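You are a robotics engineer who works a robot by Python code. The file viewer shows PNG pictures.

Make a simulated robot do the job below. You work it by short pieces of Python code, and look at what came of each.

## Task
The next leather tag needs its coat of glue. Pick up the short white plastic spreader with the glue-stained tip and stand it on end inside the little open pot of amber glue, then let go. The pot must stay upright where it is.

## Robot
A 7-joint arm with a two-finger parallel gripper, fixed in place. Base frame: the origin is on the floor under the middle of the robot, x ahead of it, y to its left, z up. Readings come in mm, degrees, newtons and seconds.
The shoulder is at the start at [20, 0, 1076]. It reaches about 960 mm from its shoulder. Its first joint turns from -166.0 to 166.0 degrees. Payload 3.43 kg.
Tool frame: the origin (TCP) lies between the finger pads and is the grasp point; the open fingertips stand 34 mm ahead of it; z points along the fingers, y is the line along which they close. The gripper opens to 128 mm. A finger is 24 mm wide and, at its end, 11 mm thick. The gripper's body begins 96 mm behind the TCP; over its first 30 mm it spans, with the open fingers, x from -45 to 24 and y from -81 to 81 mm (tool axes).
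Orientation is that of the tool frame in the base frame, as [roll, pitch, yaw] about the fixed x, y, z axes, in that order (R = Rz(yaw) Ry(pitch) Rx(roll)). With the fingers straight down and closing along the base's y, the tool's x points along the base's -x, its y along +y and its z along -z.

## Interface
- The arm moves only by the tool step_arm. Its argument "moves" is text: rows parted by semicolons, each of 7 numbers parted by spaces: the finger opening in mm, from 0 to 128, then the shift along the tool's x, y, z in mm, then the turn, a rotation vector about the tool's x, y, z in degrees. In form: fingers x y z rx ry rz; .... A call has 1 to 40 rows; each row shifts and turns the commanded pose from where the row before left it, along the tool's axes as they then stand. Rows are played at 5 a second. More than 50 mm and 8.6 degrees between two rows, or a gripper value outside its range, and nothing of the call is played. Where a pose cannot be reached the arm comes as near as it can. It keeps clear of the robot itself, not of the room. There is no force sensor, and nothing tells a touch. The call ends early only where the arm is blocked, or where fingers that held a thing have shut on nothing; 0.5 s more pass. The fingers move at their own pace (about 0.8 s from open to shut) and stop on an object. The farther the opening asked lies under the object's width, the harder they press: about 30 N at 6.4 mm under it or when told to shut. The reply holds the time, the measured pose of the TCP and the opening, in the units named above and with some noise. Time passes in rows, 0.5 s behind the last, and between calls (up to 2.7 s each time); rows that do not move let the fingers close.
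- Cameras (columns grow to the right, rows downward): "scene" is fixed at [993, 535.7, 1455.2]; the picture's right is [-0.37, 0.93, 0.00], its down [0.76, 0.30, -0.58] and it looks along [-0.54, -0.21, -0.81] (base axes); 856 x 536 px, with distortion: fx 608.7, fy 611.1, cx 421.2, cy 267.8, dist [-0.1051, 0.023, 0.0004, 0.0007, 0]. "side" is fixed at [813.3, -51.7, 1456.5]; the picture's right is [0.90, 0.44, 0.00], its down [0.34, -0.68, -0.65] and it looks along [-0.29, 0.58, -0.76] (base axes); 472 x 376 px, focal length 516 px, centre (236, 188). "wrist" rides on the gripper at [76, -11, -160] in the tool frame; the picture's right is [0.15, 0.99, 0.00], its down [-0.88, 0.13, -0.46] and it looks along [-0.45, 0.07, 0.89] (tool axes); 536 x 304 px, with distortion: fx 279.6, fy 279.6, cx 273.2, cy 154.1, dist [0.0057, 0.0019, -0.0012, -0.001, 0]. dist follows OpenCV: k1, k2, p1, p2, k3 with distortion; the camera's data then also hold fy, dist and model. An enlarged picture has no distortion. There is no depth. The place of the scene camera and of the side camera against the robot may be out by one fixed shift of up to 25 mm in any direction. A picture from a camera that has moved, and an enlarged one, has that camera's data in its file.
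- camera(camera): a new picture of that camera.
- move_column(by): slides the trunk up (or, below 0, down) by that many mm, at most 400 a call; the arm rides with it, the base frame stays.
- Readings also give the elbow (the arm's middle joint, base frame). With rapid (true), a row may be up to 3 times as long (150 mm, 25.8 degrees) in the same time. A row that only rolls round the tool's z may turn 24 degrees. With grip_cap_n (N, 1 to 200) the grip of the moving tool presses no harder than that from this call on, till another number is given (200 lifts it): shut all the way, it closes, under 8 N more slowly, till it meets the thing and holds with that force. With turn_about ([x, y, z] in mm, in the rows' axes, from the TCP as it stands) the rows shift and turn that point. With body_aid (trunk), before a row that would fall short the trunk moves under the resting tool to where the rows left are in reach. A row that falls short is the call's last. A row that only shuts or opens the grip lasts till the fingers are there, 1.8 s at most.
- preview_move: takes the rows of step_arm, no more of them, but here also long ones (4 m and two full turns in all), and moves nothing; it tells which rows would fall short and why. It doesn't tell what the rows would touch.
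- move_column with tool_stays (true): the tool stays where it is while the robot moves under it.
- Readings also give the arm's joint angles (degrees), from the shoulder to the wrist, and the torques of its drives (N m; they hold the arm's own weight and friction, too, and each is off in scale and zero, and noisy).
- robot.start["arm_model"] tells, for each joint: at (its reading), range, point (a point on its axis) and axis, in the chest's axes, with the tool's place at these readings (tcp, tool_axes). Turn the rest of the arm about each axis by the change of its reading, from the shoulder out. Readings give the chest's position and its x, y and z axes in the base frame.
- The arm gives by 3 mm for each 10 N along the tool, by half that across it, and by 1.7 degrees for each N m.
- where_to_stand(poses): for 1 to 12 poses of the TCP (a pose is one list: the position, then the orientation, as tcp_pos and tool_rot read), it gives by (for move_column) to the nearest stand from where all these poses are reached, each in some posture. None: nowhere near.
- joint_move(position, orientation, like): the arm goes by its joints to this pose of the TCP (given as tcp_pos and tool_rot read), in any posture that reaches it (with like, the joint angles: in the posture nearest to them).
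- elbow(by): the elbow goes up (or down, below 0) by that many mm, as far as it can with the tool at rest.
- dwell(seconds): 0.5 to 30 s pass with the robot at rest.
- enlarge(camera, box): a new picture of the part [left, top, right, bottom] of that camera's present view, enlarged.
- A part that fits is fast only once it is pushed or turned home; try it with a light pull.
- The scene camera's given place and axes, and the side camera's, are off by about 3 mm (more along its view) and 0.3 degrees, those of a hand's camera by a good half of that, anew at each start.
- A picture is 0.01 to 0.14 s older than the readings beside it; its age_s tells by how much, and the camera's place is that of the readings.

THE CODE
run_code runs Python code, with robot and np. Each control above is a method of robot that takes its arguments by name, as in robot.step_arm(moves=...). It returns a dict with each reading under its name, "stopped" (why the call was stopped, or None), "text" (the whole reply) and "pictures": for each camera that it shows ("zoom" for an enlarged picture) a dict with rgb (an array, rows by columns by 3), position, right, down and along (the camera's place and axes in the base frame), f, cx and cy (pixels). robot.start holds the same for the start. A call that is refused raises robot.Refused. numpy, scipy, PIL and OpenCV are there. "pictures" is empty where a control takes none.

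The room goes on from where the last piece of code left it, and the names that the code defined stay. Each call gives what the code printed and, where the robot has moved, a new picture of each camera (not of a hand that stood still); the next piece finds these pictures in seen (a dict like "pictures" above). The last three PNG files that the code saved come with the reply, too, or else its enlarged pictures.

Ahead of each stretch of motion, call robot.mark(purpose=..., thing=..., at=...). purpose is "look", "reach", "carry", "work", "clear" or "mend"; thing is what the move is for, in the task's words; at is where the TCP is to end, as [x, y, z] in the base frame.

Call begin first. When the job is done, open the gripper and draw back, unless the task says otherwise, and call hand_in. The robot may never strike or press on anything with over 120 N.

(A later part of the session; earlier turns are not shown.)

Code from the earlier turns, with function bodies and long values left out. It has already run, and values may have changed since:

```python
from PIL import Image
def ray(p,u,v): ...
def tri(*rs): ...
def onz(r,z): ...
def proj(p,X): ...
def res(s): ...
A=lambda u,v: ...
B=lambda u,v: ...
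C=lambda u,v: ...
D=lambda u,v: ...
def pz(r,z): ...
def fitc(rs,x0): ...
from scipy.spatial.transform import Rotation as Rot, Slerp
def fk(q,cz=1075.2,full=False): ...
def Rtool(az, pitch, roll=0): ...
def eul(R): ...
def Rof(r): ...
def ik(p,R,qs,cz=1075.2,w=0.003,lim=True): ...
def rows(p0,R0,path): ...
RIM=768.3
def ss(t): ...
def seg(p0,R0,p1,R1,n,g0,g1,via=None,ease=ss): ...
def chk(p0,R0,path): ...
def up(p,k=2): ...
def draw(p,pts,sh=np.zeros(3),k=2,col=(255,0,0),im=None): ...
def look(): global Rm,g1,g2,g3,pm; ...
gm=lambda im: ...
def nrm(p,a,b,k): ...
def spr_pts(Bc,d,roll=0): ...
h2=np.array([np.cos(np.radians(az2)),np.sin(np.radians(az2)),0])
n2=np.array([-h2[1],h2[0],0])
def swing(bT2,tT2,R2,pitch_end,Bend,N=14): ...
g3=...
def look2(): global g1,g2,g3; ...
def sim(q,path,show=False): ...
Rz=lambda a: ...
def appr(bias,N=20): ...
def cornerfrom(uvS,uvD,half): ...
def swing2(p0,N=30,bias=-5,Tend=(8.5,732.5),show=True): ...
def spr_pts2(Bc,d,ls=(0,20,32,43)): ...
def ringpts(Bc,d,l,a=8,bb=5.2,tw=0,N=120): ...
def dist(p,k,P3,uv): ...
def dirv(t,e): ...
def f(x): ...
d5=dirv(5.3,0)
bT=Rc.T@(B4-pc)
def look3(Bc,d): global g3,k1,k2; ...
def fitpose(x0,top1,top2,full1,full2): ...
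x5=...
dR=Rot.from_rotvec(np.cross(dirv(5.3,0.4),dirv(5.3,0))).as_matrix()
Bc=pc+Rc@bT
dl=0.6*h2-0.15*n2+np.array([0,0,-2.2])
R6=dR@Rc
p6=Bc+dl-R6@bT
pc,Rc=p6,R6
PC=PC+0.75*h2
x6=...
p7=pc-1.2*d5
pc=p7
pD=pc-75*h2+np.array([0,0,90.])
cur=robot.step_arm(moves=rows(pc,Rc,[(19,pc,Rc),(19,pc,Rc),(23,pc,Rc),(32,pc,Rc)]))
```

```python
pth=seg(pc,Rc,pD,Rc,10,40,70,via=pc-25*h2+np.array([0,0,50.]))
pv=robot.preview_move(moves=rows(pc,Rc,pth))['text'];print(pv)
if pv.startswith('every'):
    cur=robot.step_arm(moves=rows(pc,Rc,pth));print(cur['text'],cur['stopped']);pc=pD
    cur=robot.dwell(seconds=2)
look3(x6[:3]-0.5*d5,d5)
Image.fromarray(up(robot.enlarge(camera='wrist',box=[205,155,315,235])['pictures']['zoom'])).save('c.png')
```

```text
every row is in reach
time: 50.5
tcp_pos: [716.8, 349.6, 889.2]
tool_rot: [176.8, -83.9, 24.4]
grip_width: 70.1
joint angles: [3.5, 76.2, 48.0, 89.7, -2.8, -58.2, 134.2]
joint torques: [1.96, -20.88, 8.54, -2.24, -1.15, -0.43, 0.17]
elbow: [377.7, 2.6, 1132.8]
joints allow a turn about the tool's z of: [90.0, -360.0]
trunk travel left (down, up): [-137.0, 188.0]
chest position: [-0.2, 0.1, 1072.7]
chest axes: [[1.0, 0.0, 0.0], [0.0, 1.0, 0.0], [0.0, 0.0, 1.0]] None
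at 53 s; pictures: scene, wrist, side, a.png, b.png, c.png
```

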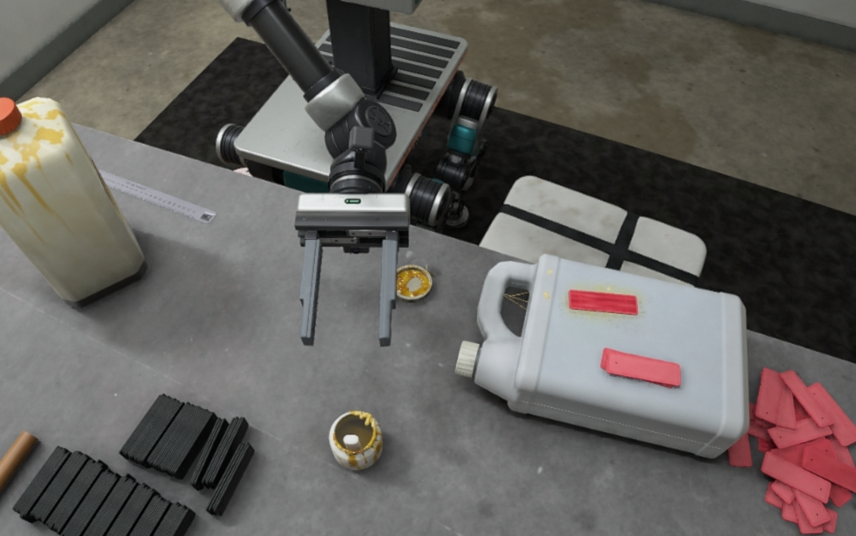

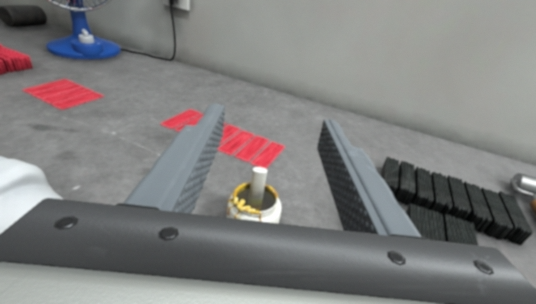

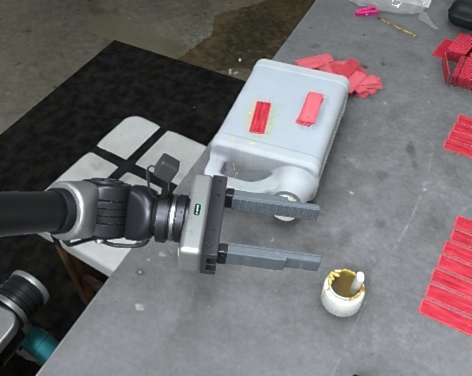

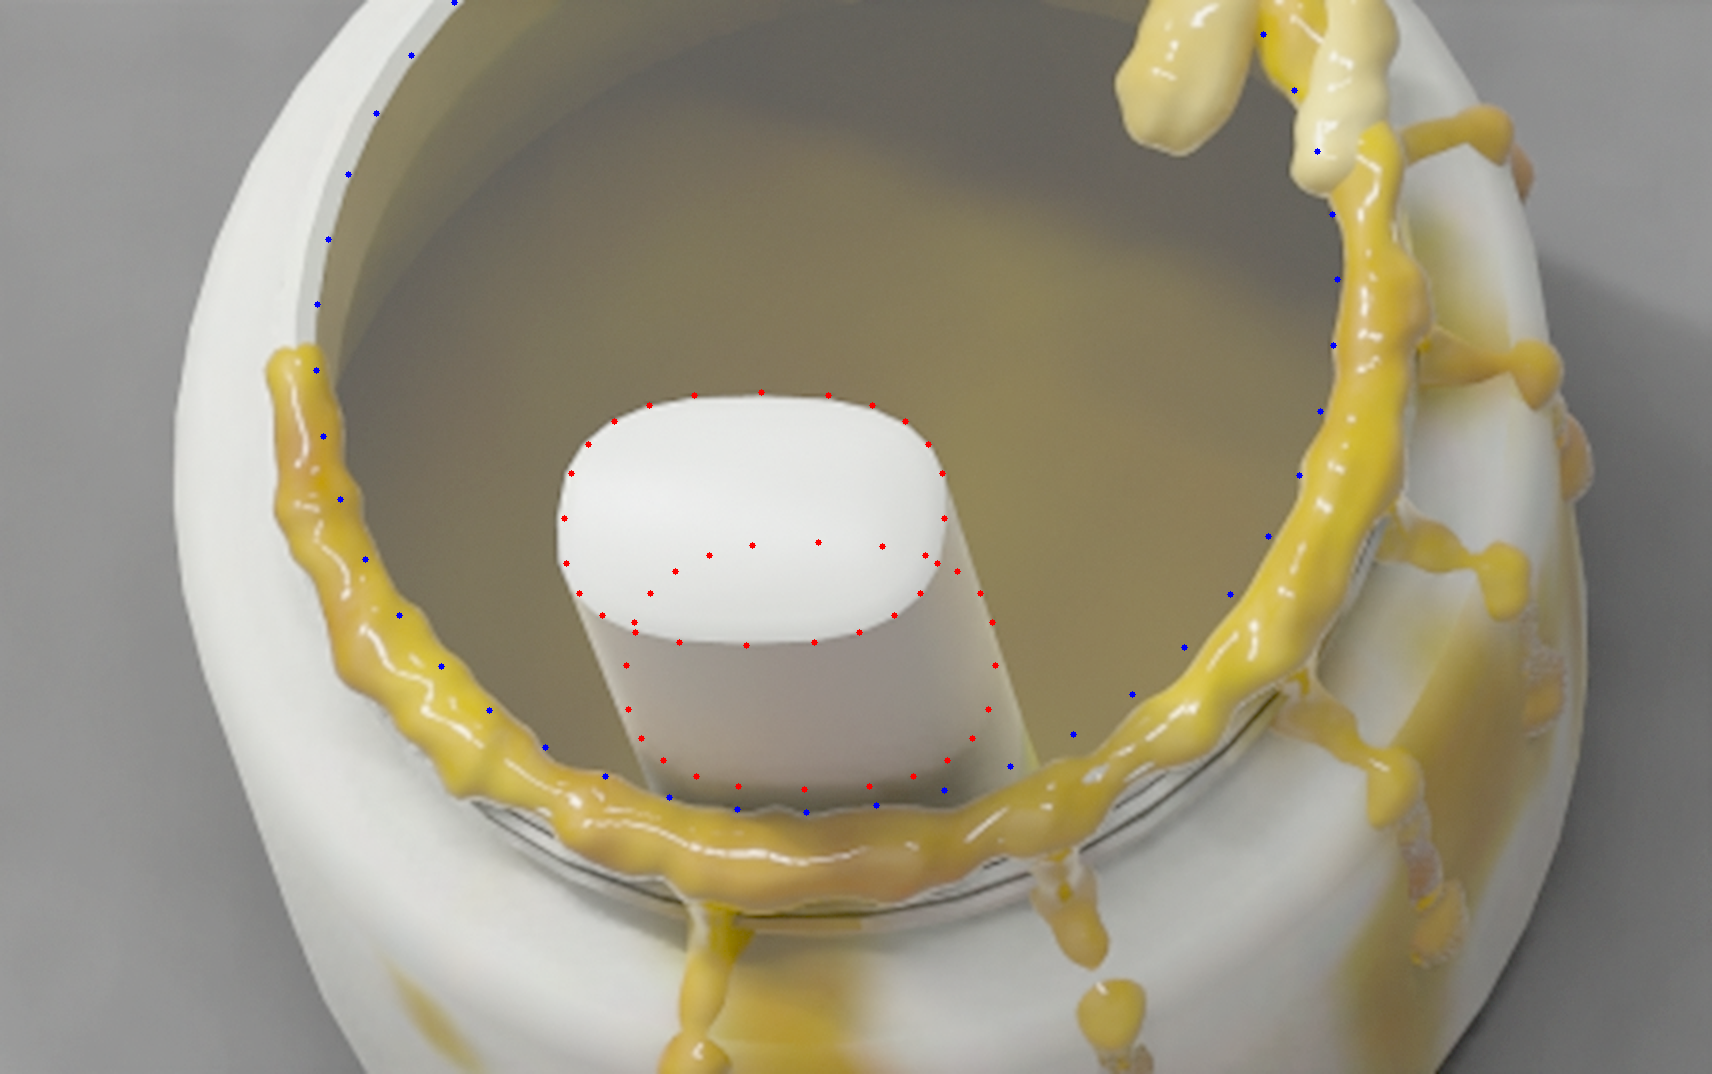

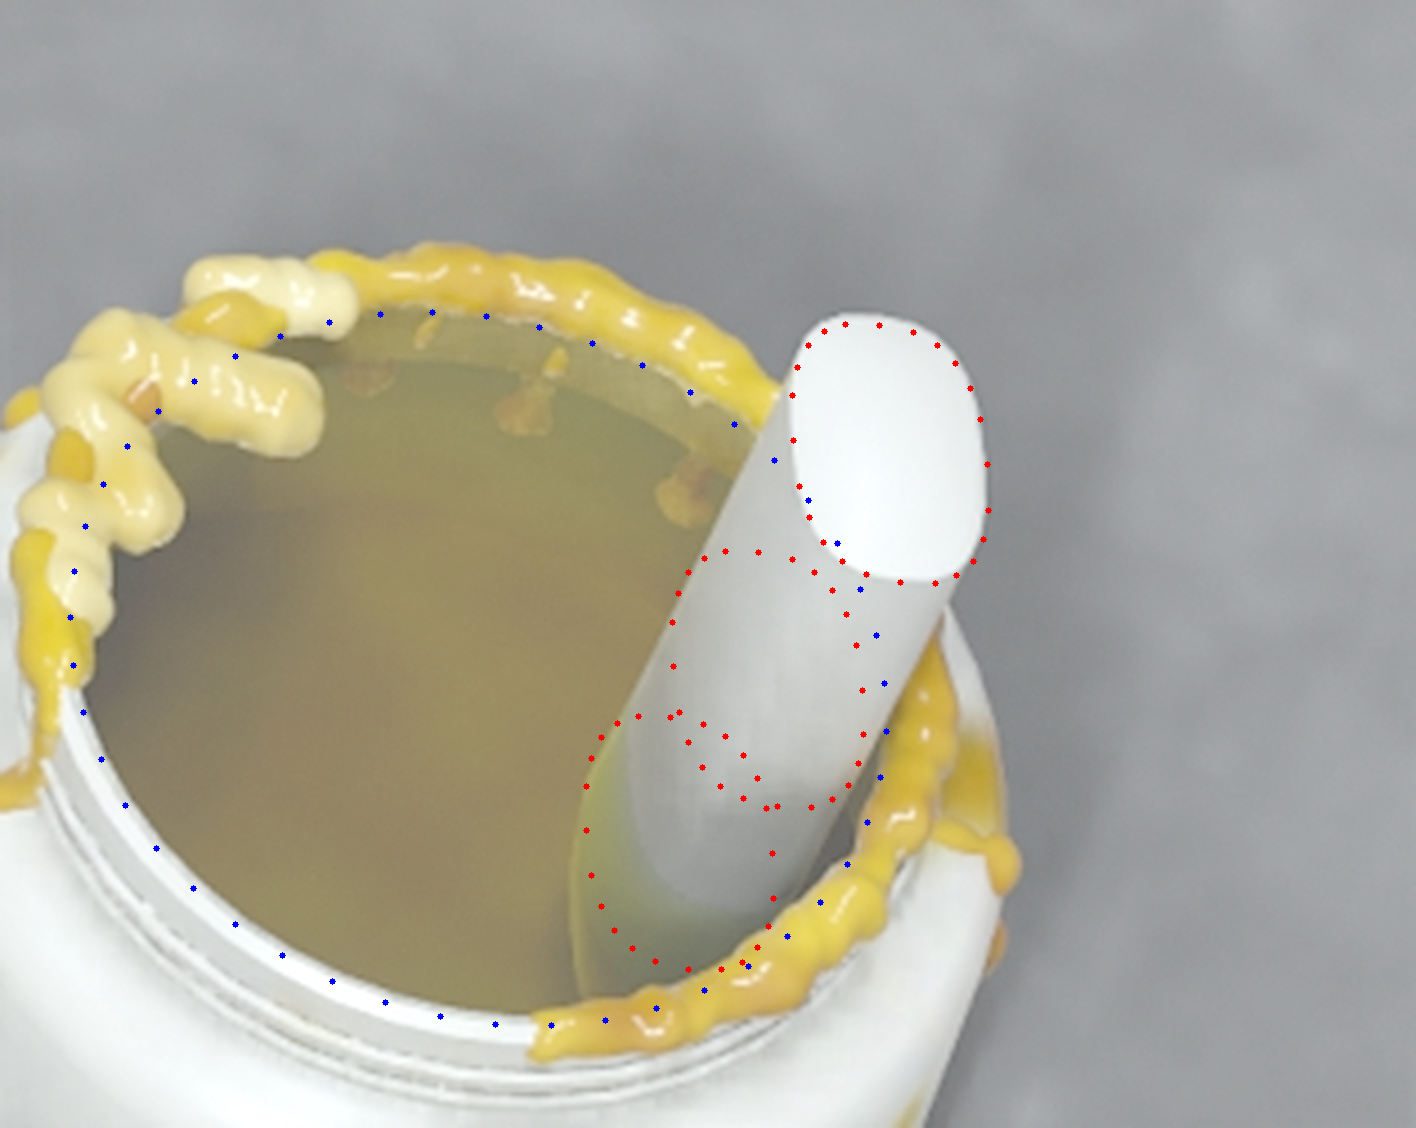

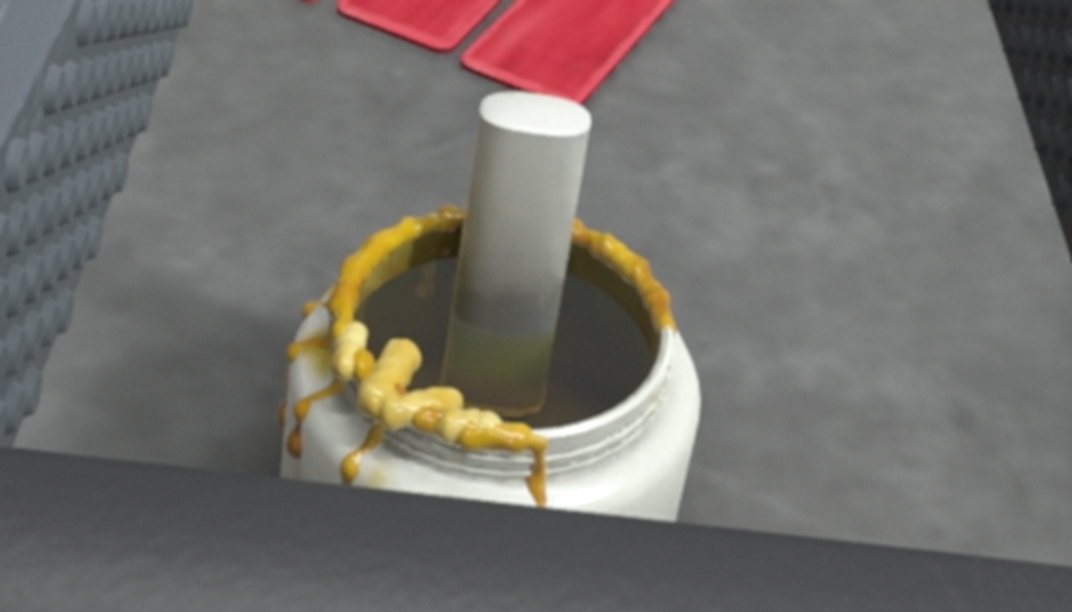

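Request:
hand_in()

```text
Handed in.
```

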